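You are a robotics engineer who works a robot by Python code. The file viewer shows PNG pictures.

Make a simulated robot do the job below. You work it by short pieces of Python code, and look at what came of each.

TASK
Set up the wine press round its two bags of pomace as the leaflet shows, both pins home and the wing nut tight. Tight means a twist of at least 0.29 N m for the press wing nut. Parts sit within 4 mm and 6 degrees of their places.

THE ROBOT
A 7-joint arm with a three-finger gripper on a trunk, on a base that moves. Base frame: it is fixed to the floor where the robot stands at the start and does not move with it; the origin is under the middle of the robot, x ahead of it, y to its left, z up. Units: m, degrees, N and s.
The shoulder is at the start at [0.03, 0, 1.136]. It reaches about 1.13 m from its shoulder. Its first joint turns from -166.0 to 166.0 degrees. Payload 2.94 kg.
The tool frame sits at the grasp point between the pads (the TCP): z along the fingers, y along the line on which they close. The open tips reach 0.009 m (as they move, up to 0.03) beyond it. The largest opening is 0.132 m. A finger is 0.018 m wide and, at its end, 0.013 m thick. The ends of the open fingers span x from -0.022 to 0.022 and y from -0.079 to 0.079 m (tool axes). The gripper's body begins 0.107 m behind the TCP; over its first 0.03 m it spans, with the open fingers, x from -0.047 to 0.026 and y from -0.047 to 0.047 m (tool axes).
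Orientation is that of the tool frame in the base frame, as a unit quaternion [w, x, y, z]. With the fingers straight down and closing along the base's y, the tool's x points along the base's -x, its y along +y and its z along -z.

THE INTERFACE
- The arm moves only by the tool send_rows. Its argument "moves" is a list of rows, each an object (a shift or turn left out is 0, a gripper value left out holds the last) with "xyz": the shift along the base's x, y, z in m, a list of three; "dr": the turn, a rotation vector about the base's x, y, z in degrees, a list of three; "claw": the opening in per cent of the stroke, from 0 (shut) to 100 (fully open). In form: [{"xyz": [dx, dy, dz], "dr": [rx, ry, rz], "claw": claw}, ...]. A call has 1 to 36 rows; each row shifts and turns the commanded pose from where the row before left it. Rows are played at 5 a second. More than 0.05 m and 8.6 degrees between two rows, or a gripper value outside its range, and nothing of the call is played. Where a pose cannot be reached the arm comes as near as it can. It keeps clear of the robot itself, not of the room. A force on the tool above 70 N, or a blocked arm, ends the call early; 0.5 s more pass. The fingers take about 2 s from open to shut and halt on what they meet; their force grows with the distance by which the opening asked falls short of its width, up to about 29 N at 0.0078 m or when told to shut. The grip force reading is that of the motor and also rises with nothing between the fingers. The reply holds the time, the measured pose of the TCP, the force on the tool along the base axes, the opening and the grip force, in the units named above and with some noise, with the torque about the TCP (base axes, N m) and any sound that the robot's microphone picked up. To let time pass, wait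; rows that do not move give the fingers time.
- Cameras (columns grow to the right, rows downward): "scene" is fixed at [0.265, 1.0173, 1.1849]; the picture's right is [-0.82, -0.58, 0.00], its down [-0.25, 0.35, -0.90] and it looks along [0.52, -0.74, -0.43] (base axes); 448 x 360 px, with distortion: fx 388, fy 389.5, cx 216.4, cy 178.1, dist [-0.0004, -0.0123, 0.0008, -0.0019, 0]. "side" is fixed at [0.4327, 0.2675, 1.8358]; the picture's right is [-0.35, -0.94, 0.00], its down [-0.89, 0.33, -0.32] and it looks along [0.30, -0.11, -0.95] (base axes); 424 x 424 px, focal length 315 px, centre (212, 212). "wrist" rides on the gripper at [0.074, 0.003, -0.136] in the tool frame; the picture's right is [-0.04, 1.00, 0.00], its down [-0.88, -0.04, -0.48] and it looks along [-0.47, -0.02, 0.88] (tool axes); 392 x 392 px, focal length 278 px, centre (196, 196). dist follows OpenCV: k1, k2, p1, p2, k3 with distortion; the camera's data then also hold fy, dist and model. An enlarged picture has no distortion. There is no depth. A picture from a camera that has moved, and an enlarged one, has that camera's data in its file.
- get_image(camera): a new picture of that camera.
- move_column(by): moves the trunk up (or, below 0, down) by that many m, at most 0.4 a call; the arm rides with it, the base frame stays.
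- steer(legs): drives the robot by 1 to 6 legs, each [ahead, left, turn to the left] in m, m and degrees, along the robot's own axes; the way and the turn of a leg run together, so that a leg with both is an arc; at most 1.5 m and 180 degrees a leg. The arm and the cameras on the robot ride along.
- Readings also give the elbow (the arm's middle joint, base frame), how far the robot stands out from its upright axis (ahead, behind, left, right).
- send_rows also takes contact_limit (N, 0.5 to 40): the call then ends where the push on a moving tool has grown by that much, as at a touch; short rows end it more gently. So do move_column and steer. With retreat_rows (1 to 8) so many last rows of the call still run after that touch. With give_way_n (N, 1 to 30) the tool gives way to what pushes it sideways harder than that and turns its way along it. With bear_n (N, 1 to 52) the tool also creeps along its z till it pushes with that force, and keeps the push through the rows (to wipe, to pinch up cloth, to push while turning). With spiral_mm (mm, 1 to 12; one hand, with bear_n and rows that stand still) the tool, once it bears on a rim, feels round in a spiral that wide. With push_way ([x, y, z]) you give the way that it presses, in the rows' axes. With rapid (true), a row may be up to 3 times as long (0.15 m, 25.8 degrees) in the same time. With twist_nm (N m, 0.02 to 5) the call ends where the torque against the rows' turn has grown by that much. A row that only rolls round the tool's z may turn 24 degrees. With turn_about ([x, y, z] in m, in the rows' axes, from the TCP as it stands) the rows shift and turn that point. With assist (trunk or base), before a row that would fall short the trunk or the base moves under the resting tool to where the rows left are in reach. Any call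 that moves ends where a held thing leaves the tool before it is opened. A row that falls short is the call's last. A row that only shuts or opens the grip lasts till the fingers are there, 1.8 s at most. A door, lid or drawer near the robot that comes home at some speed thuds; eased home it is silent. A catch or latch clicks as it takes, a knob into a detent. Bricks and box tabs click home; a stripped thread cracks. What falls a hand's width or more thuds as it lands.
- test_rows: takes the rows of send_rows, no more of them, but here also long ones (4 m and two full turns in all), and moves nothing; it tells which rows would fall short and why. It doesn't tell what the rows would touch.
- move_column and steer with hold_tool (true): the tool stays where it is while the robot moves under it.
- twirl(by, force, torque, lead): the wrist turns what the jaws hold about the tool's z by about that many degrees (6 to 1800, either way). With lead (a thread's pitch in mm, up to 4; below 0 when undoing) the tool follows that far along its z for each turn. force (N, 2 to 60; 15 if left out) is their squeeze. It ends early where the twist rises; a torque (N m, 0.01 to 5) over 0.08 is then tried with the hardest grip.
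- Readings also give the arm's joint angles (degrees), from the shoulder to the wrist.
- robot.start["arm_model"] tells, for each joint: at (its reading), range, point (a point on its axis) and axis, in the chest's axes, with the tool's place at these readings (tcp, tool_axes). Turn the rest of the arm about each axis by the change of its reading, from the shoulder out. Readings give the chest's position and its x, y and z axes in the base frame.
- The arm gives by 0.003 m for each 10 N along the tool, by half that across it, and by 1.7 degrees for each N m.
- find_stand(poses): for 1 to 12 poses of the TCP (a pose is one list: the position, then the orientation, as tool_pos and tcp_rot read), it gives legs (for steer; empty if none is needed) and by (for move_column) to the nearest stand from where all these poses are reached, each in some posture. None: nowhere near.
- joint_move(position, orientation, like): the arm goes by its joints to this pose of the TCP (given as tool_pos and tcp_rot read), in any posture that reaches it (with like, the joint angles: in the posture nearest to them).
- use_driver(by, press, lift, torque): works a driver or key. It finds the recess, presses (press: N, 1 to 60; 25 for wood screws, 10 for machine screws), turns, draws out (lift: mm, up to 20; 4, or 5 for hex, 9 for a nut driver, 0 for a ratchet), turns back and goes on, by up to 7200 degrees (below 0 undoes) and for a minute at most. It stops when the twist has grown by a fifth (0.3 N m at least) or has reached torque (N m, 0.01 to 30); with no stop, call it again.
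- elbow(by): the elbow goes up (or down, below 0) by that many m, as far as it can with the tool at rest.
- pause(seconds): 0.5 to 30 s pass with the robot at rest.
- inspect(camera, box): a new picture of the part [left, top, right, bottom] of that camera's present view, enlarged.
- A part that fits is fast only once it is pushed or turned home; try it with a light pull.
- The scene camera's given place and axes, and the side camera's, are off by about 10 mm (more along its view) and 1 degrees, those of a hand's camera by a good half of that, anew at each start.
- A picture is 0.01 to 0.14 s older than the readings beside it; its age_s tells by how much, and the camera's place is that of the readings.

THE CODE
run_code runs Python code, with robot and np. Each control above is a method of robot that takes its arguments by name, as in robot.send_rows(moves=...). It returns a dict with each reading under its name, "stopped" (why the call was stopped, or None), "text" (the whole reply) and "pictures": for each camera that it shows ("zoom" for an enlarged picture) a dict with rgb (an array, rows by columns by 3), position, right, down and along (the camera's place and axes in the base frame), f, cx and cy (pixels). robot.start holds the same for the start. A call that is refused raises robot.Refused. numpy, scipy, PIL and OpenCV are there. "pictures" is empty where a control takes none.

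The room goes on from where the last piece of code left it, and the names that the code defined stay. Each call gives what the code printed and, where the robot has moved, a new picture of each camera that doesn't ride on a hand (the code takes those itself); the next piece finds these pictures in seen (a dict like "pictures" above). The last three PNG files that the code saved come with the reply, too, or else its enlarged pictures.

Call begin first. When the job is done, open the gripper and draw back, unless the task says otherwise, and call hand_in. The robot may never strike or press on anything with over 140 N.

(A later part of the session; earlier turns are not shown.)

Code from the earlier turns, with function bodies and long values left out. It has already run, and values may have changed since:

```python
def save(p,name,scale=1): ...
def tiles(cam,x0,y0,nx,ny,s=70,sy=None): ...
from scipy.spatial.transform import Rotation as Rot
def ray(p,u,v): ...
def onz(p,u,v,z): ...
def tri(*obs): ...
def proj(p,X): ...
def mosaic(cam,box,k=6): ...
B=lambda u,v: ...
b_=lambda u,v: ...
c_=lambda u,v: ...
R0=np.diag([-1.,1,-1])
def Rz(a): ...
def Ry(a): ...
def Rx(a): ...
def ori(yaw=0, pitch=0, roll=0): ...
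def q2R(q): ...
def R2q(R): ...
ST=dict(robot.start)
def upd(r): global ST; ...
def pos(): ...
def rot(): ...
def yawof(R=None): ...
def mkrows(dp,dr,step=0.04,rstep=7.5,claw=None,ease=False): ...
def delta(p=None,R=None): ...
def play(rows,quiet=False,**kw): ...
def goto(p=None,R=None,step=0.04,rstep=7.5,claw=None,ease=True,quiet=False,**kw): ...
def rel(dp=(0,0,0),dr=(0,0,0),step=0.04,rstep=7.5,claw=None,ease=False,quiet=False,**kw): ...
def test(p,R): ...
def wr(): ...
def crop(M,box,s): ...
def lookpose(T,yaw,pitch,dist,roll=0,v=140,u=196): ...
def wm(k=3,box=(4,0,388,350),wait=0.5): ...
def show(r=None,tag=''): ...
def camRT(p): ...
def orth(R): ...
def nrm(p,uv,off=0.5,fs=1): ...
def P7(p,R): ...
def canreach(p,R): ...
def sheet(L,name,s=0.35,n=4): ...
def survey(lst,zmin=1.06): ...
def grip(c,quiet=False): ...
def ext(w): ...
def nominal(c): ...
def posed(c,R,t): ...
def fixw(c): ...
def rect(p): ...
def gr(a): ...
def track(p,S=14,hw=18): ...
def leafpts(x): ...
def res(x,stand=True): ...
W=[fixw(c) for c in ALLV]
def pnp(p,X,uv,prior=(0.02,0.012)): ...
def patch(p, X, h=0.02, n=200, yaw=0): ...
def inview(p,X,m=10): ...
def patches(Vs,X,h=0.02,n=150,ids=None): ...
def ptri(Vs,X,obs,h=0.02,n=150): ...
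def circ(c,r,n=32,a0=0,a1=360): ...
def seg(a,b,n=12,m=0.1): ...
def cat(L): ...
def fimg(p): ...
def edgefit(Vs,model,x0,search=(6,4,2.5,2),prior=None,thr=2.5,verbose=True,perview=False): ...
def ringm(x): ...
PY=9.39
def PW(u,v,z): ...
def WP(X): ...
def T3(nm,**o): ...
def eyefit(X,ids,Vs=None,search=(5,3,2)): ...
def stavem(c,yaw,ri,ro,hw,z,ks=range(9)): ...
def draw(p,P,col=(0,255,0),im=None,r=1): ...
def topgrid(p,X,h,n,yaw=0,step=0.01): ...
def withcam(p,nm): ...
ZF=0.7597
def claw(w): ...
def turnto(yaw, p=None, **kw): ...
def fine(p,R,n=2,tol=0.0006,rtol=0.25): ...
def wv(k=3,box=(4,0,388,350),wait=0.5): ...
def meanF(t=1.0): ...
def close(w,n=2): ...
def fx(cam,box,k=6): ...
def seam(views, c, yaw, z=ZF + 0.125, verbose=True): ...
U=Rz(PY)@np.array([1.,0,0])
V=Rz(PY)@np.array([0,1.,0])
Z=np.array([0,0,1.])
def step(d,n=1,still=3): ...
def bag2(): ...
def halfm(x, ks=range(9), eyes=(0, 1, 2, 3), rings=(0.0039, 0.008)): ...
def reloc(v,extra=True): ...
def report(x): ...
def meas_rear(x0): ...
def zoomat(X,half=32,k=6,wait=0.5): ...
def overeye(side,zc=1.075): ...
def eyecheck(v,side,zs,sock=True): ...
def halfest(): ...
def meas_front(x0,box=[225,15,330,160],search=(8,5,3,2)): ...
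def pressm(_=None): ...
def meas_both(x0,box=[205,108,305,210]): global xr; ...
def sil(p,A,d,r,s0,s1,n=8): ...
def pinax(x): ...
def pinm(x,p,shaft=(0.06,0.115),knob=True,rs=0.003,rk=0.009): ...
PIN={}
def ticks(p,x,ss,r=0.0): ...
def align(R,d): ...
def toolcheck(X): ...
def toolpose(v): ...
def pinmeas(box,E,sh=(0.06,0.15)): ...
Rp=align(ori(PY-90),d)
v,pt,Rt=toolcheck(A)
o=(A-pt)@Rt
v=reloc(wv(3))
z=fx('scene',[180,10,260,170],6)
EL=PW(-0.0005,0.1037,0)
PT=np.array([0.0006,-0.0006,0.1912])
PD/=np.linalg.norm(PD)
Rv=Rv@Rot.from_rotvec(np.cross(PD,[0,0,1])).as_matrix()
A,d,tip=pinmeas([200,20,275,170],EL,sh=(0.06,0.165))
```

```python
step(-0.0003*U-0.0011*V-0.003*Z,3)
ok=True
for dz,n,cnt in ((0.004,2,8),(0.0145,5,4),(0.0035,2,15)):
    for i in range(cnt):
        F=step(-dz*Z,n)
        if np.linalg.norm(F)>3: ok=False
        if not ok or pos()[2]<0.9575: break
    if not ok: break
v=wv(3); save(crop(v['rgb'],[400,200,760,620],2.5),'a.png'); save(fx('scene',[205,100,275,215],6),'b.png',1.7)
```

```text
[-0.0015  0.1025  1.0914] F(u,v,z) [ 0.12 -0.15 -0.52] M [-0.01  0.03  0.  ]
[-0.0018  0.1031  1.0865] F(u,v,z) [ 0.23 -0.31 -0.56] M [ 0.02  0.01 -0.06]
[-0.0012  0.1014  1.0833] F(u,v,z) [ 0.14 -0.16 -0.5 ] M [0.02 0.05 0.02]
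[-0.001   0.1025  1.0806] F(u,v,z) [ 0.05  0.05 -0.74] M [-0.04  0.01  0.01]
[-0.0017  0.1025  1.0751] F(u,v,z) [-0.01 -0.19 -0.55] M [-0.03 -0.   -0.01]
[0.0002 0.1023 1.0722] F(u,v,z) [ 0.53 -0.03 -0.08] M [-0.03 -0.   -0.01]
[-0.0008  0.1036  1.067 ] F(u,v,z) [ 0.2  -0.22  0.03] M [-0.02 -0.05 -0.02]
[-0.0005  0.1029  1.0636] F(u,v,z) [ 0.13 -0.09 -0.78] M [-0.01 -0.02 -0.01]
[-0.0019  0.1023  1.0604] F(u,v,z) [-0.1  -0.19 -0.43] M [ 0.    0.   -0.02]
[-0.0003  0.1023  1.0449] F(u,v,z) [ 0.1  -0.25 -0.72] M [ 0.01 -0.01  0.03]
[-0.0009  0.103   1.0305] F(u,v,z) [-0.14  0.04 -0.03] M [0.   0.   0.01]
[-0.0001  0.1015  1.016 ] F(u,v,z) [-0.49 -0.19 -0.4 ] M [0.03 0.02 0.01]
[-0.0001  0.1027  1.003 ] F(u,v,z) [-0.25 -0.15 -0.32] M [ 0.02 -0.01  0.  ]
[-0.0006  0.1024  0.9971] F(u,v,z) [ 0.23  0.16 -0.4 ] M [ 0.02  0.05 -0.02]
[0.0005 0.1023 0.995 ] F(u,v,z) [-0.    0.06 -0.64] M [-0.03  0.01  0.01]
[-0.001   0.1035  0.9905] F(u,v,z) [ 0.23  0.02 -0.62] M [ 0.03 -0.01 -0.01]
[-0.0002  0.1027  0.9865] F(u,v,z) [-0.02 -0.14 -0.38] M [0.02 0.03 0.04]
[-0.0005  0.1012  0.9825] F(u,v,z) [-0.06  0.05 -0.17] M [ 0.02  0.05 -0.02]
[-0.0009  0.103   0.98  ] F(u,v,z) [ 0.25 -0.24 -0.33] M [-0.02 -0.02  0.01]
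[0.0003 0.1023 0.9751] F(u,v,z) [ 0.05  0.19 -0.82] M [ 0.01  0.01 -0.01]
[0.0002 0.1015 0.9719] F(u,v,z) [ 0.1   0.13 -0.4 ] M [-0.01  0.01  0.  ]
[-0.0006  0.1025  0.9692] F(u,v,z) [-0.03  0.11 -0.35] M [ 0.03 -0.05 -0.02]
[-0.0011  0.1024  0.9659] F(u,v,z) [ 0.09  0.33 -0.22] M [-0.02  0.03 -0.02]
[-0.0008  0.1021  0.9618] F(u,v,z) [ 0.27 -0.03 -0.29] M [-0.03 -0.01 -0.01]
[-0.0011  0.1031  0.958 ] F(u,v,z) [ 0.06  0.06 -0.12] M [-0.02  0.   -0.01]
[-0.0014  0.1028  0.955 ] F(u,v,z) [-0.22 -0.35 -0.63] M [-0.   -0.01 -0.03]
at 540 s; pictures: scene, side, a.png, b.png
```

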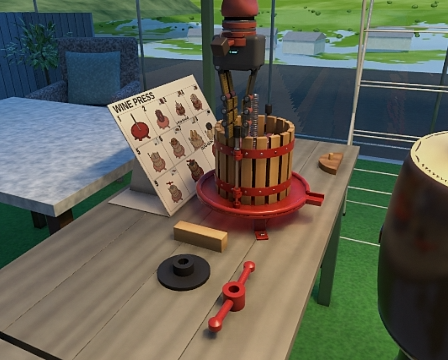

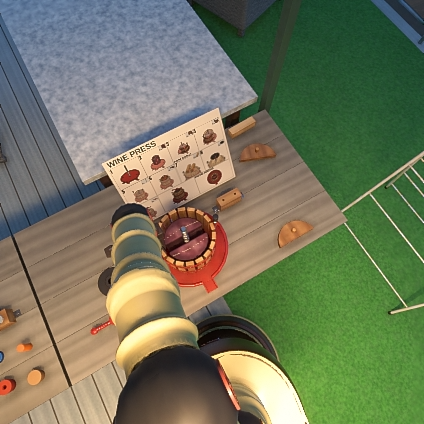

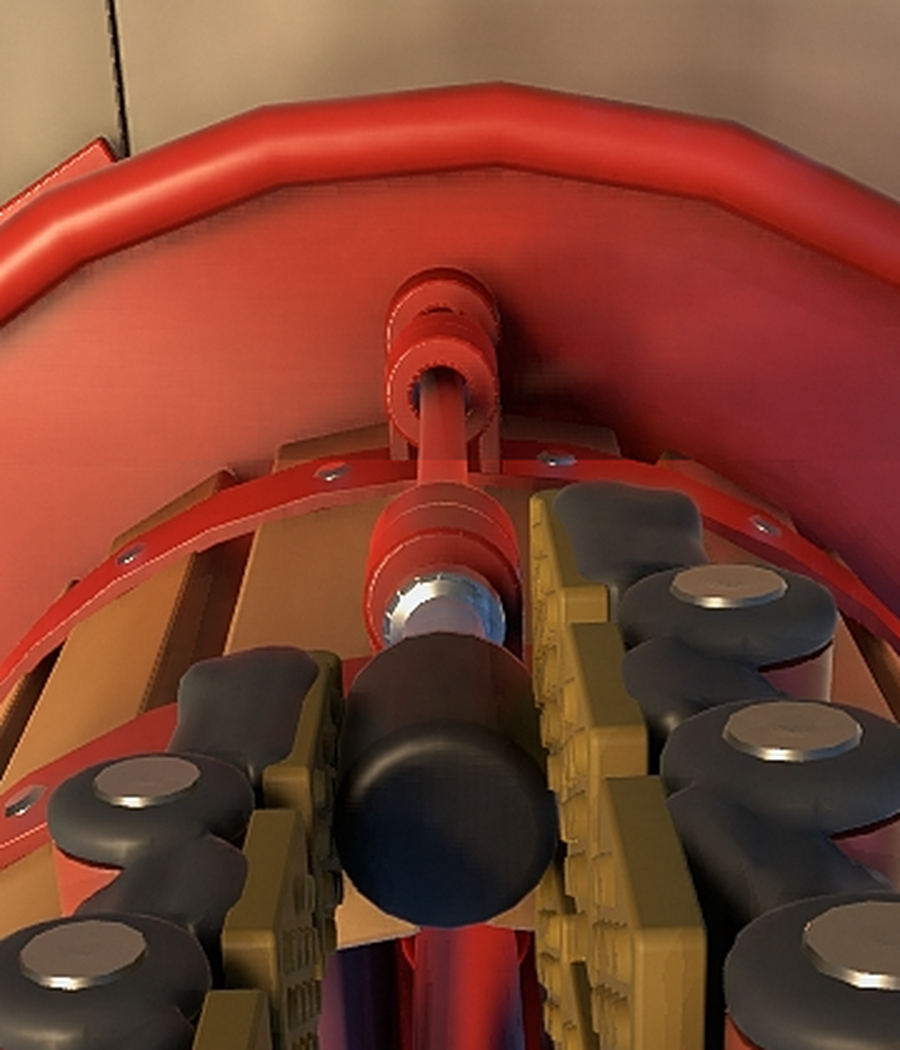

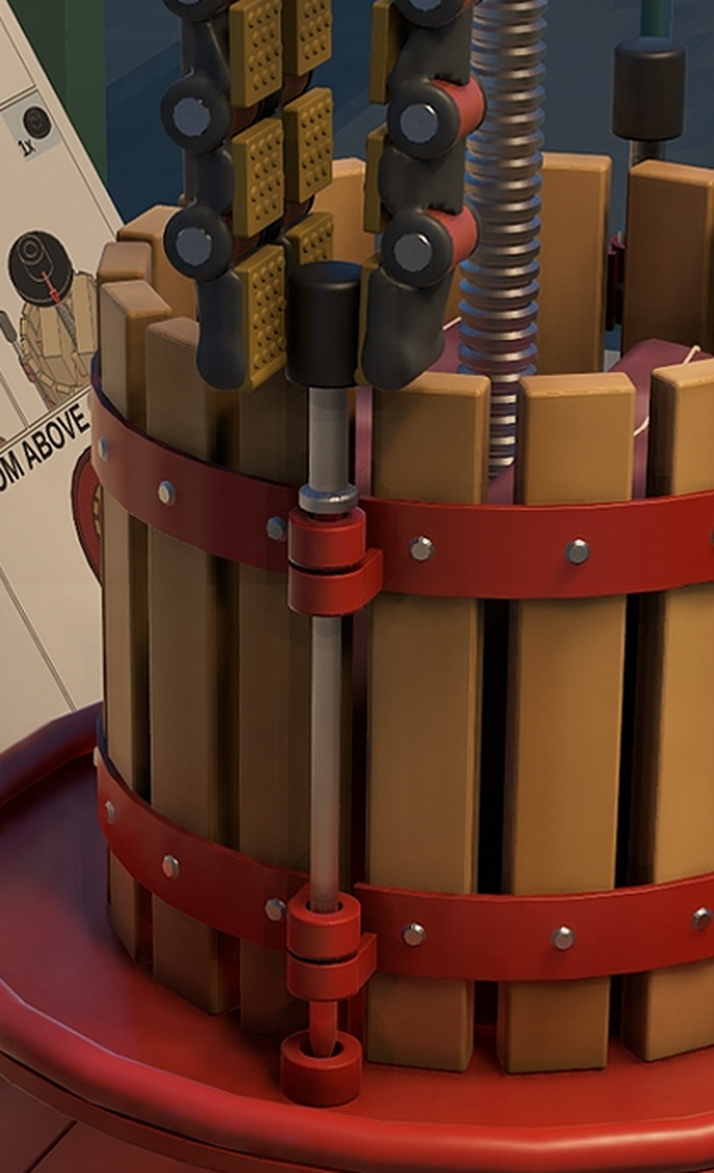

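```python
for i in range(8):
    F=step(-0.001*Z)
    if F[2]>3: break
close(0.030)
rel([0,0,0.04],step=0.01); rel([0,0,0.08],step=0.025)
save(fx('scene',[205,90,305,215],6),'b.png',1.5)
print(T3('near knob',v18=(424,168),v20=(215,359),v22=(955,228)))
print(T3('near cR',v18=(288,128),v20=(183,472),v22=(1006,42)))
print(T3('near cL',v18=(571,120),v20=(161,199),v22=(996,357)))
def platem(x,R_=None):
    # x: centre of arc (x,y), yaw/100, ztop, R, flat, knob u, knob z, knob r
    R=Rz(x[2]*100);c=np.r_[x[:2],x[3]];a=np.degrees(np.arccos(x[5]/x[4]))-6;h=np.sqrt(x[4]**2-x[5]**2)
    return cat([circ(c,x[4],36,x[2]*100-a,x[2]*100+a),seg(c+R@[x[5],-h,0],c+R@[x[5],h,0],20,0.06),circ(np.r_[(c+R@[x[6],0,0])[:2],x[7]],x[8],16)])
kn=tri((W[18],424,168),(W[20],215,359),(W[22],955,228))[0]
xN=edgefit([W[i] for i in (18,20,22,23)],platem,np.r_[(kn-0.042*U)[:2],PY/100,0.7155,0.075,0.012,0.042,0.734,0.0062],search=(8,5,3,2))
kf=np.array([0.9666,-0.131,0.7343])
xF=edgefit([W[i] for i in (18,19,20,21,22)],platem,np.r_[(kf-Rz(-10.6)@[0.042,0,0])[:2],-0.106,0.7155,0.075,0.012,0.042,0.734,0.0062],search=(8,5,3,2))
ims=[]
for xq,ids in ((xN,(18,20,22)),(xF,(18,21,22))):
    for i in ids:
        u,v=proj(W[i],np.r_[xq[:2],0.715]+Rz(xq[2]*100)@[0.04,0,0]); im=np.pad(draw(W[i],platem(xq)[0],r=0.8),((200,200),(200,200),(0,0)))
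        ims.append({'rgb':crop(im,[int(u)+20,int(v)+20,int(u)+380,int(v)+380],1.4)})
sheet(ims,'a.png',1,3)
```

```text
[-0.0004  0.1031  0.9529] F(u,v,z) [-0.29 -0.11 -0.57] M [-0.01  0.01  0.01]
[-0.0008  0.1026  0.9524] F(u,v,z) [-0.38  0.06 -0.77] M [ 0.01  0.02 -0.02]
[-0.0012  0.1016  0.953 ] F(u,v,z) [-0.35 -0.08  0.8 ] M [-0.02  0.02  0.01]
[-0.0013  0.1015  0.953 ] F(u,v,z) [-0.81  0.25  3.76] M [0.04 0.04 0.01]
 t 545.6 pos [0.6647, 0.3572, 0.9516] yaw -80.7 z [ 0.004  0.007 -1.   ] F [0.0, 0.6, -0.7] M [-0.01, -0.01, 0.01] w 0.03 g 0.0 J [-6, 2, 37, 102, 2, 39, 85]  ['mean force: [0.35, 0.17, 0.01]']
 t 546.9 pos [0.6661, 0.3578, 0.9903] yaw -80.7 z [ 0.006  0.008 -1.   ] F [-0.2, -0.6, -0.2] M [0.03, 0.0, 0.01] w 0.03 g 0.1 J [-6, -1, 35, 102, 2, 44, 86]  
 t 548.1 pos [0.6653, 0.3579, 1.072] yaw -80.7 z [ 0.006  0.008 -1.   ] F [-0.4, 0.9, -0.3] M [-0.03, 0.01, -0.03] w 0.03 g 0.0 J [-6, -4, 30, 101, 2, 54, 86]  
near knob [ 0.6112 -0.1259  0.733 ] [-0.1324 -0.3659  0.733 ] [0.0012, 0.0009, 0.0004]
[ 0.6112 -0.1259  0.733 ]
near cR [ 0.5959 -0.2037  0.718 ] [-0.1602 -0.4402  0.718 ] [0.0001, 0.0001, 0.0001]
[ 0.5959 -0.2037  0.718 ]
near cL [ 0.572  -0.0571  0.7183] [-0.1598 -0.2916  0.7183] [0.0006, 0.0003, 0.001]
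[ 0.572  -0.0571  0.7183]
code69:13: RuntimeWarning: invalid value encountered in arccos
  R=Rz(x[2]*100);c=np.r_[x[:2],x[3]];a=np.degrees(np.arccos(x[5]/x[4]))-6;h=np.sqrt(x[4]**2-x[5]**2)
code69:13: RuntimeWarning: invalid value encountered in sqrt
  R=Rz(x[2]*100);c=np.r_[x[:2],x[3]];a=np.degrees(np.arccos(x[5]/x[4]))-6;h=np.sqrt(x[4]**2-x[5]**2)
fit [ 0.573  -0.132   0.0931  0.7182  0.0747  0.0111  0.0395  0.7375  0.0062] n 288 med px 0.27
fit [ 0.9273 -0.1233 -0.1069  0.7181  0.075   0.0104  0.0396  0.7379  0.0066] n 352 med px 0.24
at 548 s; pictures: scene, side, b.png, a.png
```

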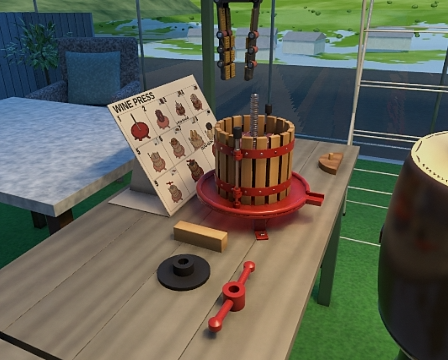

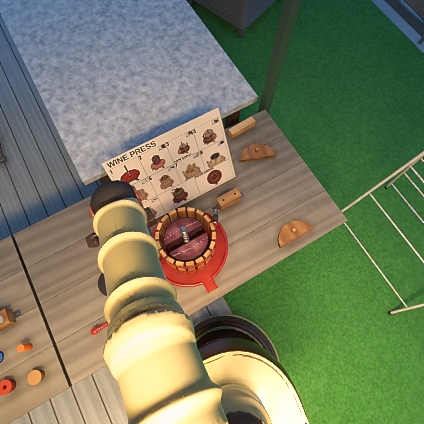

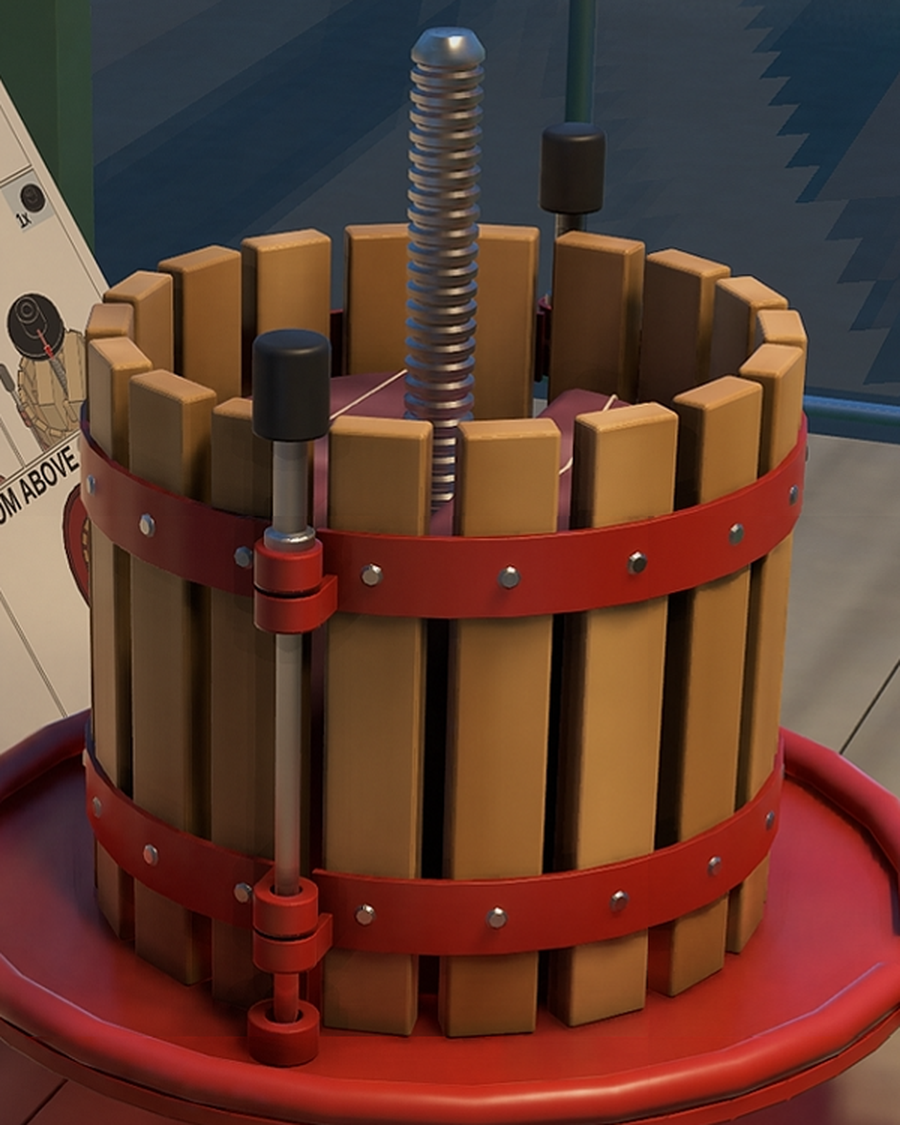

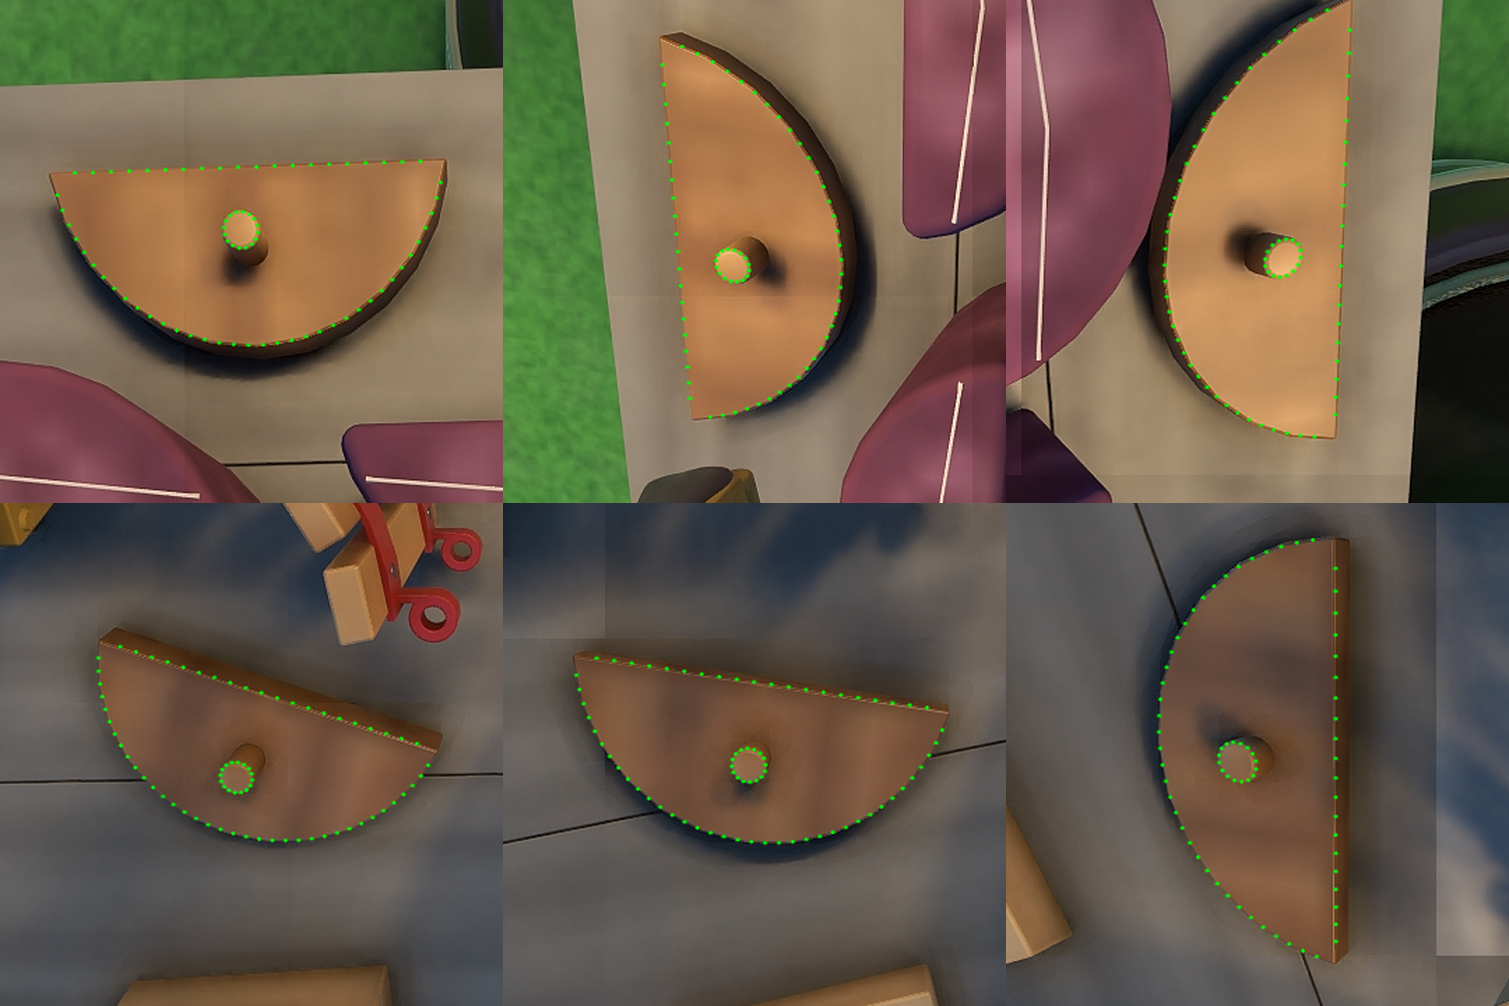

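```python
def knobof(x): return np.r_[x[:2],0.738]+Rz(x[2]*100)@[0.0396,0,0]
K=knobof(xN); Rk=ori(xN[2]*100)
goto(PW(-0.10,0.0,1.08),ori(PY-45),claw=claw(0.034),quiet=True)
goto([K[0],K[1],1.0],Rk,quiet=True)
goto([K[0],K[1],0.785],Rk,step=0.03)
v,pt,Rt=toolcheck(K); save(draw(v,platem(xN)[0],r=1),'a.png')
print(WP(pos()))
```

```text
t 556.7 pos [0.611, -0.125, 0.7862] yaw 9.4 z [ 0.002 -0.006 -1.   ] F [0.8, -1.1, 0.2] M [0.03, -0.01, 0.02] w 0.0342 g 0.2 J [45, 31, 38, 80, 0, 32, -55]  
in tool frame mm [-0.8 -0.5 48.5]
[-0.1324 -0.3649  0.7864]
at 557 s; pictures: scene, side, a.png
```

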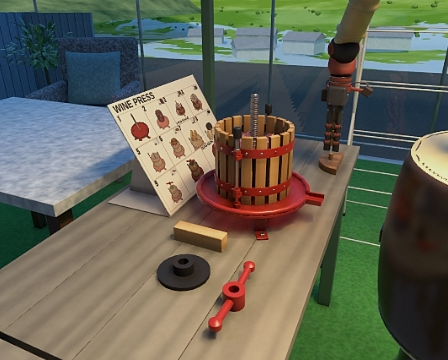

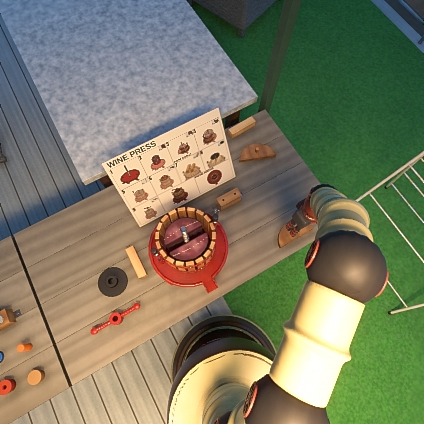

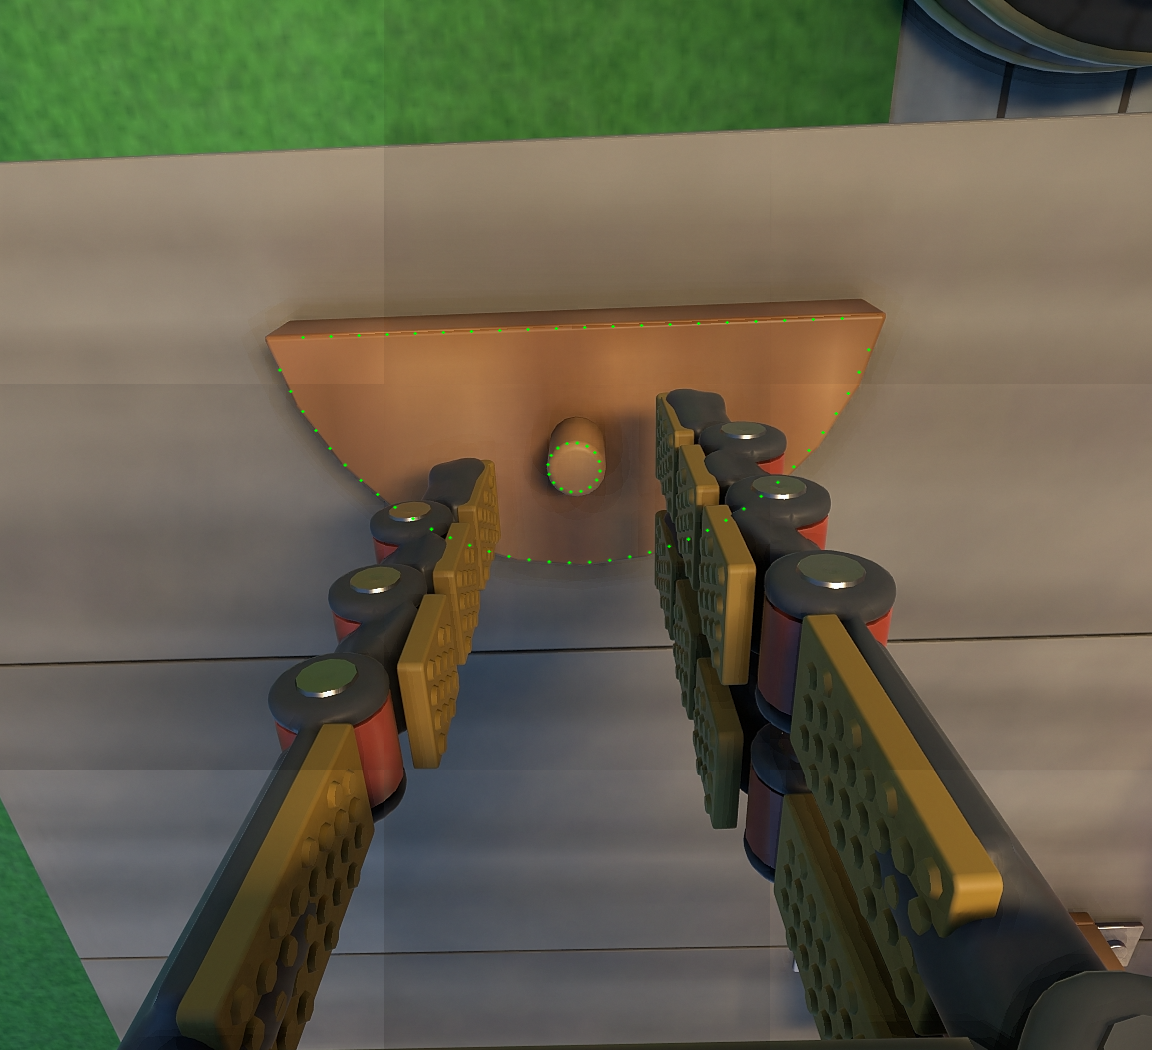

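```python
o=(K-pt)@Rt
close(0.022,0)
rel(Rt@(o-[0,0.0005,0.0118]),step=0.01,ease=True)
close(0.017,1); close(0.0); print(meanF(0.5),ST['moment'])
rel([0,0,0.03],step=0.008); print(meanF(1),ST['moment'])
def plate3(x,part='all'):
    # x: arc centre on the top face (3), yaw/100, tilt x, tilt y
    h=np.sqrt(0.075**2-0.0108**2)
    L=[seg([0.0108,-h,0],[0.0108,h,0],24,0.04),circ([0,0,0],0.075,12,-79,-48),circ([0,0,0],0.075,12,48,79)]
    if part=='all': L+=[circ([0,0,0],0.075,16,-45,45),circ([0.0396,0,0.0197],0.0064,12)]
    P,T_=cat(L);R=Rz(x[3]*100)@Rot.from_rotvec([x[4],x[5],0]).as_matrix(); return P@R.T+x[:3],T_@R.T
def inhand(v,model,x0,prior,search=(10,6,3,2)):
    x=edgefit([v],model,x0,search=search,prior=prior); pt,Rt=toolpose(v)
    R=Rz(x[3]*100)@Rot.from_rotvec([x[4],x[5],0]).as_matrix()
    return x,(x[:3]-pt)@Rt,Rt.T@R
v=wv(3); pt,Rt=toolpose(v)
x0=np.r_[pt+Rt@[0.0396,0.0005,0.0318],yawof(Rt)/100,0,0]
x,HP,HRr=inhand(v,lambda x:plate3(x,'part'),x0,[0.002,0.002,0.0005,0.05,0.005,0.005]); print(HP,Rot.from_matrix(R0@HRr).as_rotvec(degrees=True))
save(draw(v,plate3(x)[0],r=1),'a.png'); z=fx('scene',[300,110,370,180],6); save(draw(z,plate3(x)[0],r=0.6),'b.png',2)
```

```text
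t 557.9 pos [0.6124, -0.1249, 0.7855] yaw 9.4 z [ 0.002 -0.006 -1.   ] F [0.5, -0.7, 0.5] M [0.0, -0.02, -0.04] w 0.0222 g 0.1 J [45, 31, 38, 80, 0, 32, -55]  ['mean force: [-0.19, -0.02, -0.06]']
 t 559.6 pos [0.612, -0.1271, 0.7494] yaw 9.4 z [ 0.002 -0.006 -1.   ] F [0.0, 0.1, 1.3] M [-0.04, -0.02, 0.0] w 0.0222 g 0.0 J [45, 34, 39, 77, 0, 30, -55]  
 t 560.6 pos [0.6116, -0.1271, 0.7495] yaw 9.4 z [ 0.  0. -1.] F [-0.1, 0.0, -0.2] M [-0.04, 0.0, -0.02] w 0.0172 g 0.0 J [45, 35, 39, 77, 1, 30, -55]  ['mean force: [-0.13, -0.18, -0.32]']
 t 562.0 pos [0.6116, -0.1274, 0.7492] yaw 9.4 z [ 0.002  0.    -1.   ] F [0.1, -0.4, -1.4] M [-0.01, -0.02, 0.06] w 0.0125 g 28.6 J [45, 35, 39, 77, 1, 30, -55]  ['mean force: [-0.07, 0.01, -0.06]']
[-0.24  0.1   0.21] [0.01, 0.0, -0.01]
 t 563.7 pos [0.6128, -0.1254, 0.7796] yaw 9.4 z [ 0.002 -0.002 -1.   ] F [0.1, -0.3, -0.9] M [0.03, -0.01, 0.04] w 0.0125 g 29.1 J [45, 32, 38, 79, 1, 32, -55]  
[-0.07  0.06 -0.93] [0.01, 0.02, 0.04]
fit [ 0.5735 -0.1304  0.7487  0.0831 -0.0001 -0.0008] n 54 med px 0.61
[0.0395 0.0013 0.0307] [ 0.1213  0.0367 -1.1073]
at 565 s; pictures: scene, side, a.png, b.png
```

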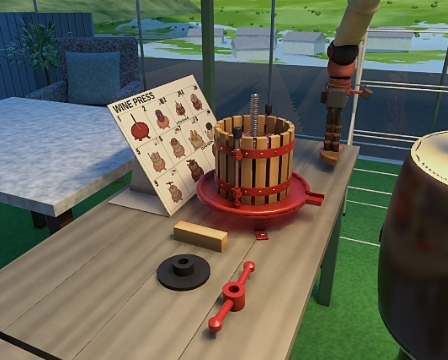

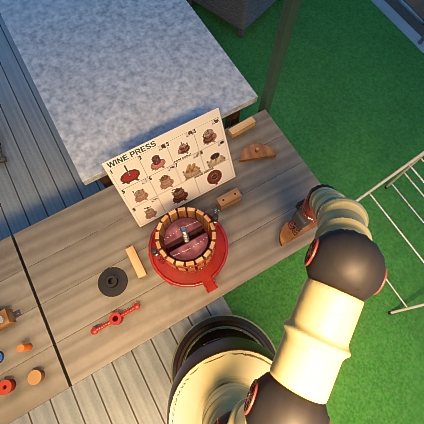

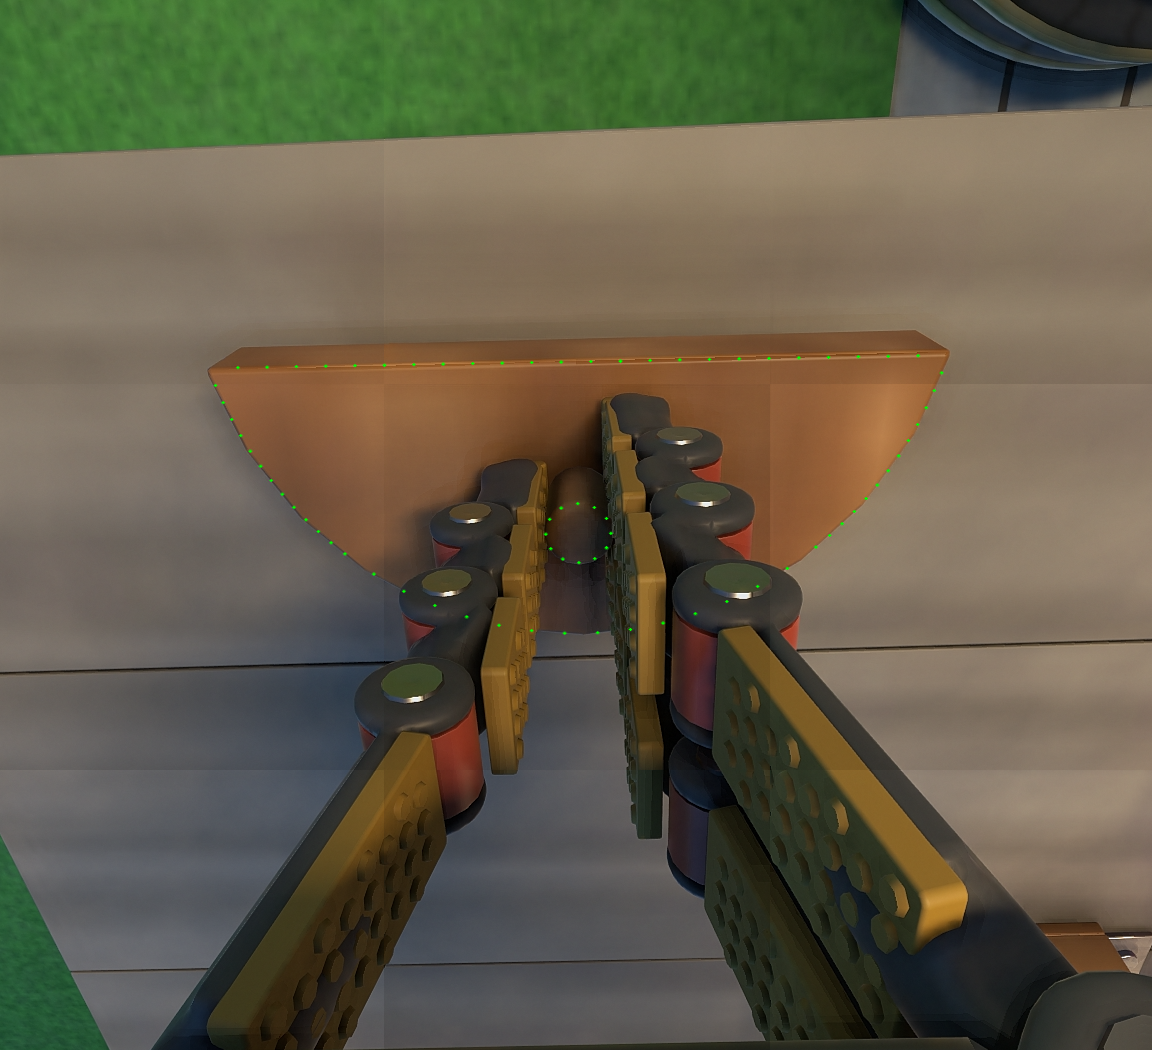

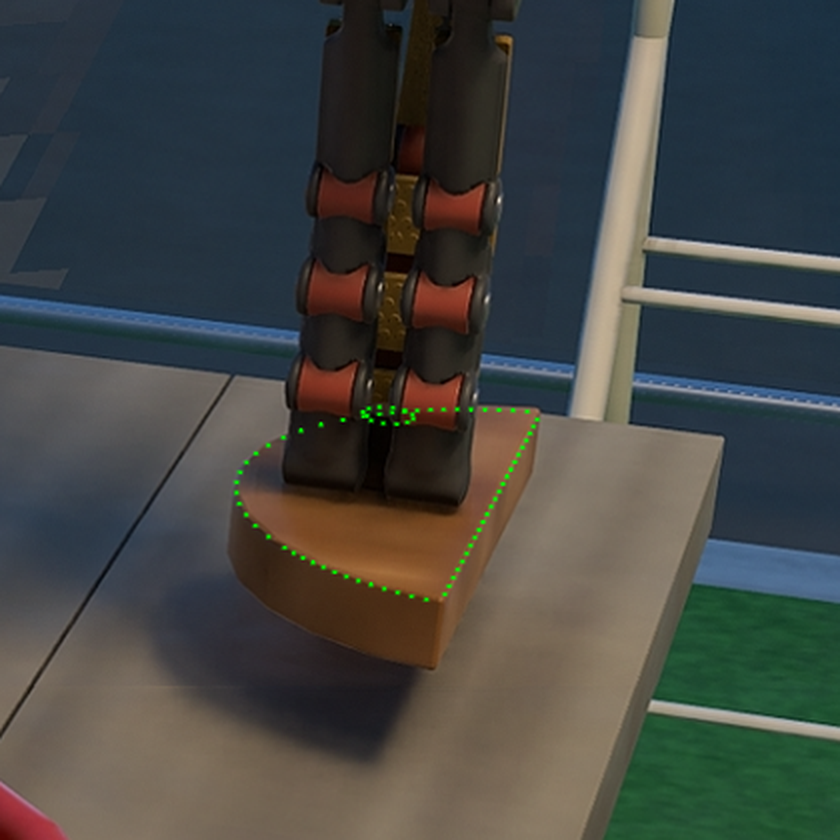

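```python
def toolfor(X,yaw):
    R=Rz(yaw)@HRr.T; return np.array(X)-R@HP,R
ZP=ZF+0.125+0.018
goto([pos()[0],pos()[1],1.07],step=0.035,quiet=True)
goto(*toolfor(PW(0.012,0,1.04),PY),step=0.03)
goto(*toolfor(PW(0.010,0,0.955),PY),step=0.02,contact_limit=3)
goto(*toolfor(PW(0.002,0,0.943),PY),step=0.005,contact_limit=3)
def held(v):
    pt,Rt=toolpose(v); X=pt+Rt@HP; R=Rt@HRr; yaw=np.degrees(np.arctan2(R[1,0],R[0,0])); rv=Rot.from_matrix(Rz(-yaw)@R).as_rotvec()
    return np.r_[X,yaw/100,rv[0],rv[1]]
def rep(x): print('obj',WP(x[:3]),'yaw %.2f'%(x[3]*100-PY),'tilt',np.degrees(x[4:6]).round(2))
v=reloc(wv(3)); x=held(v); rep(x)
z=fx('scene',[205,85,305,160],6)
save(draw(v,plate3(x)[0],r=1),'a.png');save(draw(z,plate3(x)[0],r=0.6),'b.png',2)
```

```text
t 572.0 pos [0.734, 0.2642, 1.071] yaw 10.2 z [ 0.004 -0.004 -1.   ] F [-0.2, 0.3, -0.7] M [0.0, 0.01, 0.0] w 0.0125 g 28.8 J [4, 5, 28, 91, 1, 56, -15]  
 t 575.9 pos [0.7305, 0.265, 0.9835] yaw 10.2 z [ 0.005 -0.006 -1.   ] F [0.0, -0.5, -1.5] M [0.05, -0.02, 0.0] w 0.0125 g 28.6 J [4, 8, 32, 93, 1, 46, -15]  
 t 577.4 pos [0.7243, 0.2622, 0.9758] yaw 10.9 z [-0.006 -0.005 -1.   ] F [0.7, -0.3, -1.6] M [-0.02, 0.03, 0.0] w 0.0125 g 29.5 J [4, 8, 33, 94, 1, 46, -16]  
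reloc 45 [ 0.05 -0.02 -0.04] [ 0.19 -0.08  0.05]
obj [ 0.0026 -0.0011  0.9452] yaw 0.33 tilt [-0.02  0.39]
at 578 s; pictures: scene, side, a.png, b.png
```

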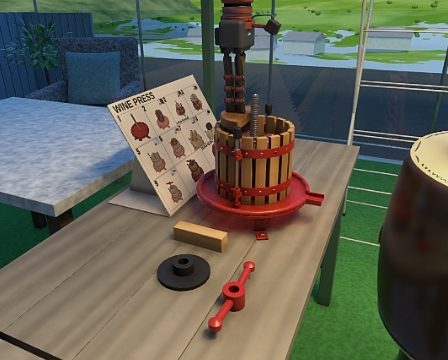

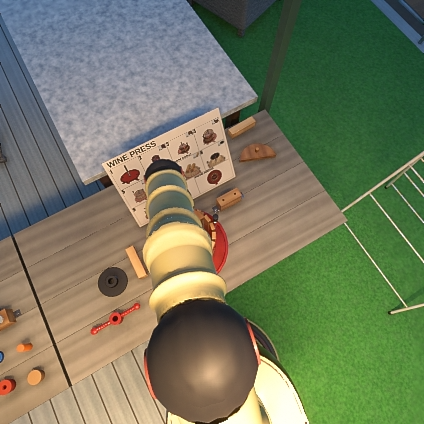

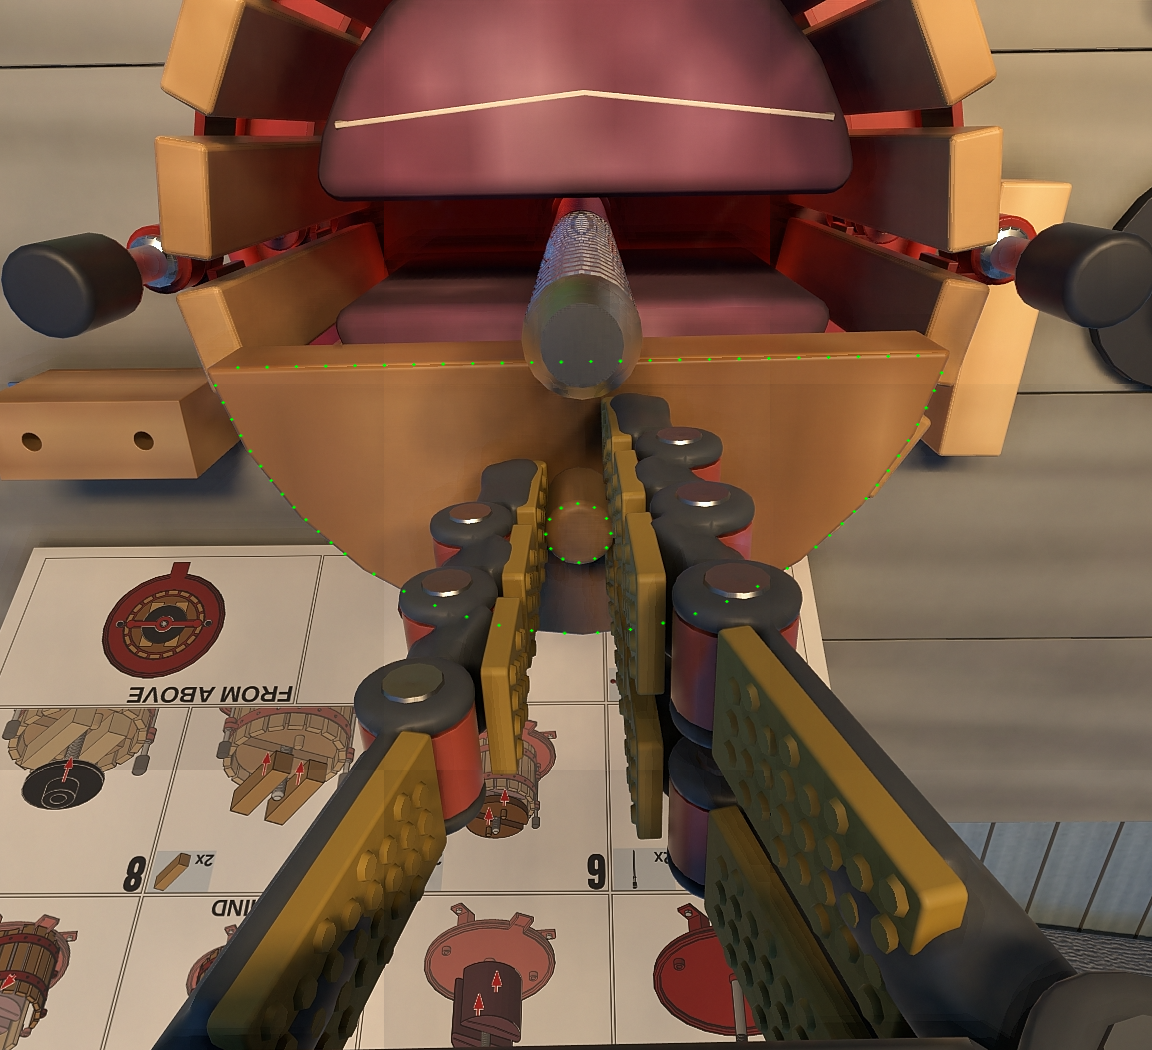

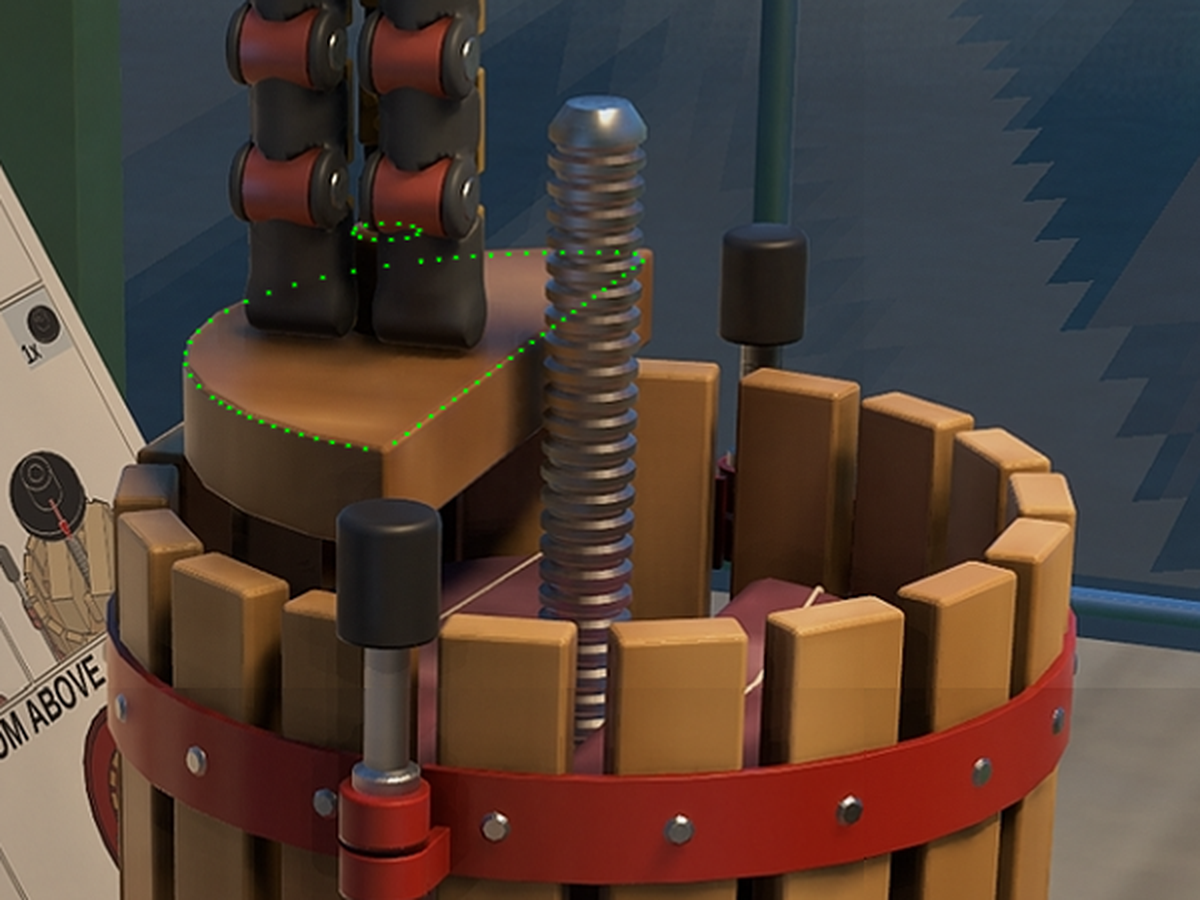

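```python
def corr(x,X,yaw,n=3,level=True):
    Rn=Rz(x[3]*100)@Rot.from_rotvec([x[4],x[5],0]).as_matrix()
    dR=Rz(yaw)@(Rn if level else Rz(x[3]*100)).T; dr=Rot.from_matrix(dR).as_rotvec(degrees=True)
    arm=x[:3]-pos(); d=np.array(X)-x[:3]-(dR@arm-arm)
    r=play([{'xyz':(d/n).tolist(),'dr':(dr/n).tolist()}]*n+[{}]*3,quiet=True); print('corr',(d@Rz(PY)*1000).round(1),dr.round(2),'F',r['mean force'])
corr(x,PW(0.0012,0,0.942),PY)
r=rel([0,0,-0.035],step=0.005,contact_limit=2.5)
v=reloc(wv(3)); x=held(v); rep(x)
corr(x,PW(0.0002,0,ZP+0.002),PY)
v=reloc(wv(3)); x=held(v); rep(x)
for i in range(8):
    F=step(-0.0008*Z)
    if F[2]>0.8: break
v=reloc(wv(3)); x=held(v); rep(x)
save(draw(v,plate3(x)[0],r=1),'a.png')
```

```text
corr [-1.6  0.9 -2.9] [ 0.09 -0.38 -0.33] F [-0.2, -0.13, -0.85]
 t 581.2 pos [0.7221, 0.2634, 0.9367] yaw 10.3 z [ 0.006 -0.001 -1.   ] F [0.0, 0.0, -0.9] M [0.03, 0.03, -0.02] w 0.0125 g 29.1 J [4, 10, 35, 94, 2, 41, -16]  
reloc 40 [-0.02 -0.03 -0.03] [ 0.04 -0.4  -0.32]
obj [ 0.0009 -0.0005  0.9056] yaw -0.17 tilt [ 0.06 -0.27]
corr [-0.6  0.7 -1.1] [-0.1   0.26  0.17] F [0.29, 0.23, -1.42]
reloc 39 [-0.    0.   -0.08] [ 0.08 -0.32  0.47]
obj [ 0.0001 -0.0004  0.9053] yaw 0.36 tilt [0.22 0.37]
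[ 0.0397 -0.0003  0.9348] F(u,v,z) [ 0.05  0.01 -0.76] M [-0.02  0.    0.02]
[0.0399 0.0001 0.933 ] F(u,v,z) [-0.09  0.08 -1.  ] M [-0.02 -0.01  0.  ]
[ 0.0398 -0.0001  0.9327] F(u,v,z) [-0.33  1.    0.05] M [ 0.03 -0.01 -0.02]
[ 0.0397 -0.0001  0.9327] F(u,v,z) [ 0.84 -0.48  2.95] M [0.   0.02 0.02]
reloc 40 [-0.   -0.01 -0.07] [-0.29 -1.01  0.42]
obj [ 0.0001 -0.0003  0.9036] yaw 0.37 tilt [0.19 0.28]
at 588 s; pictures: scene, side, a.png
```

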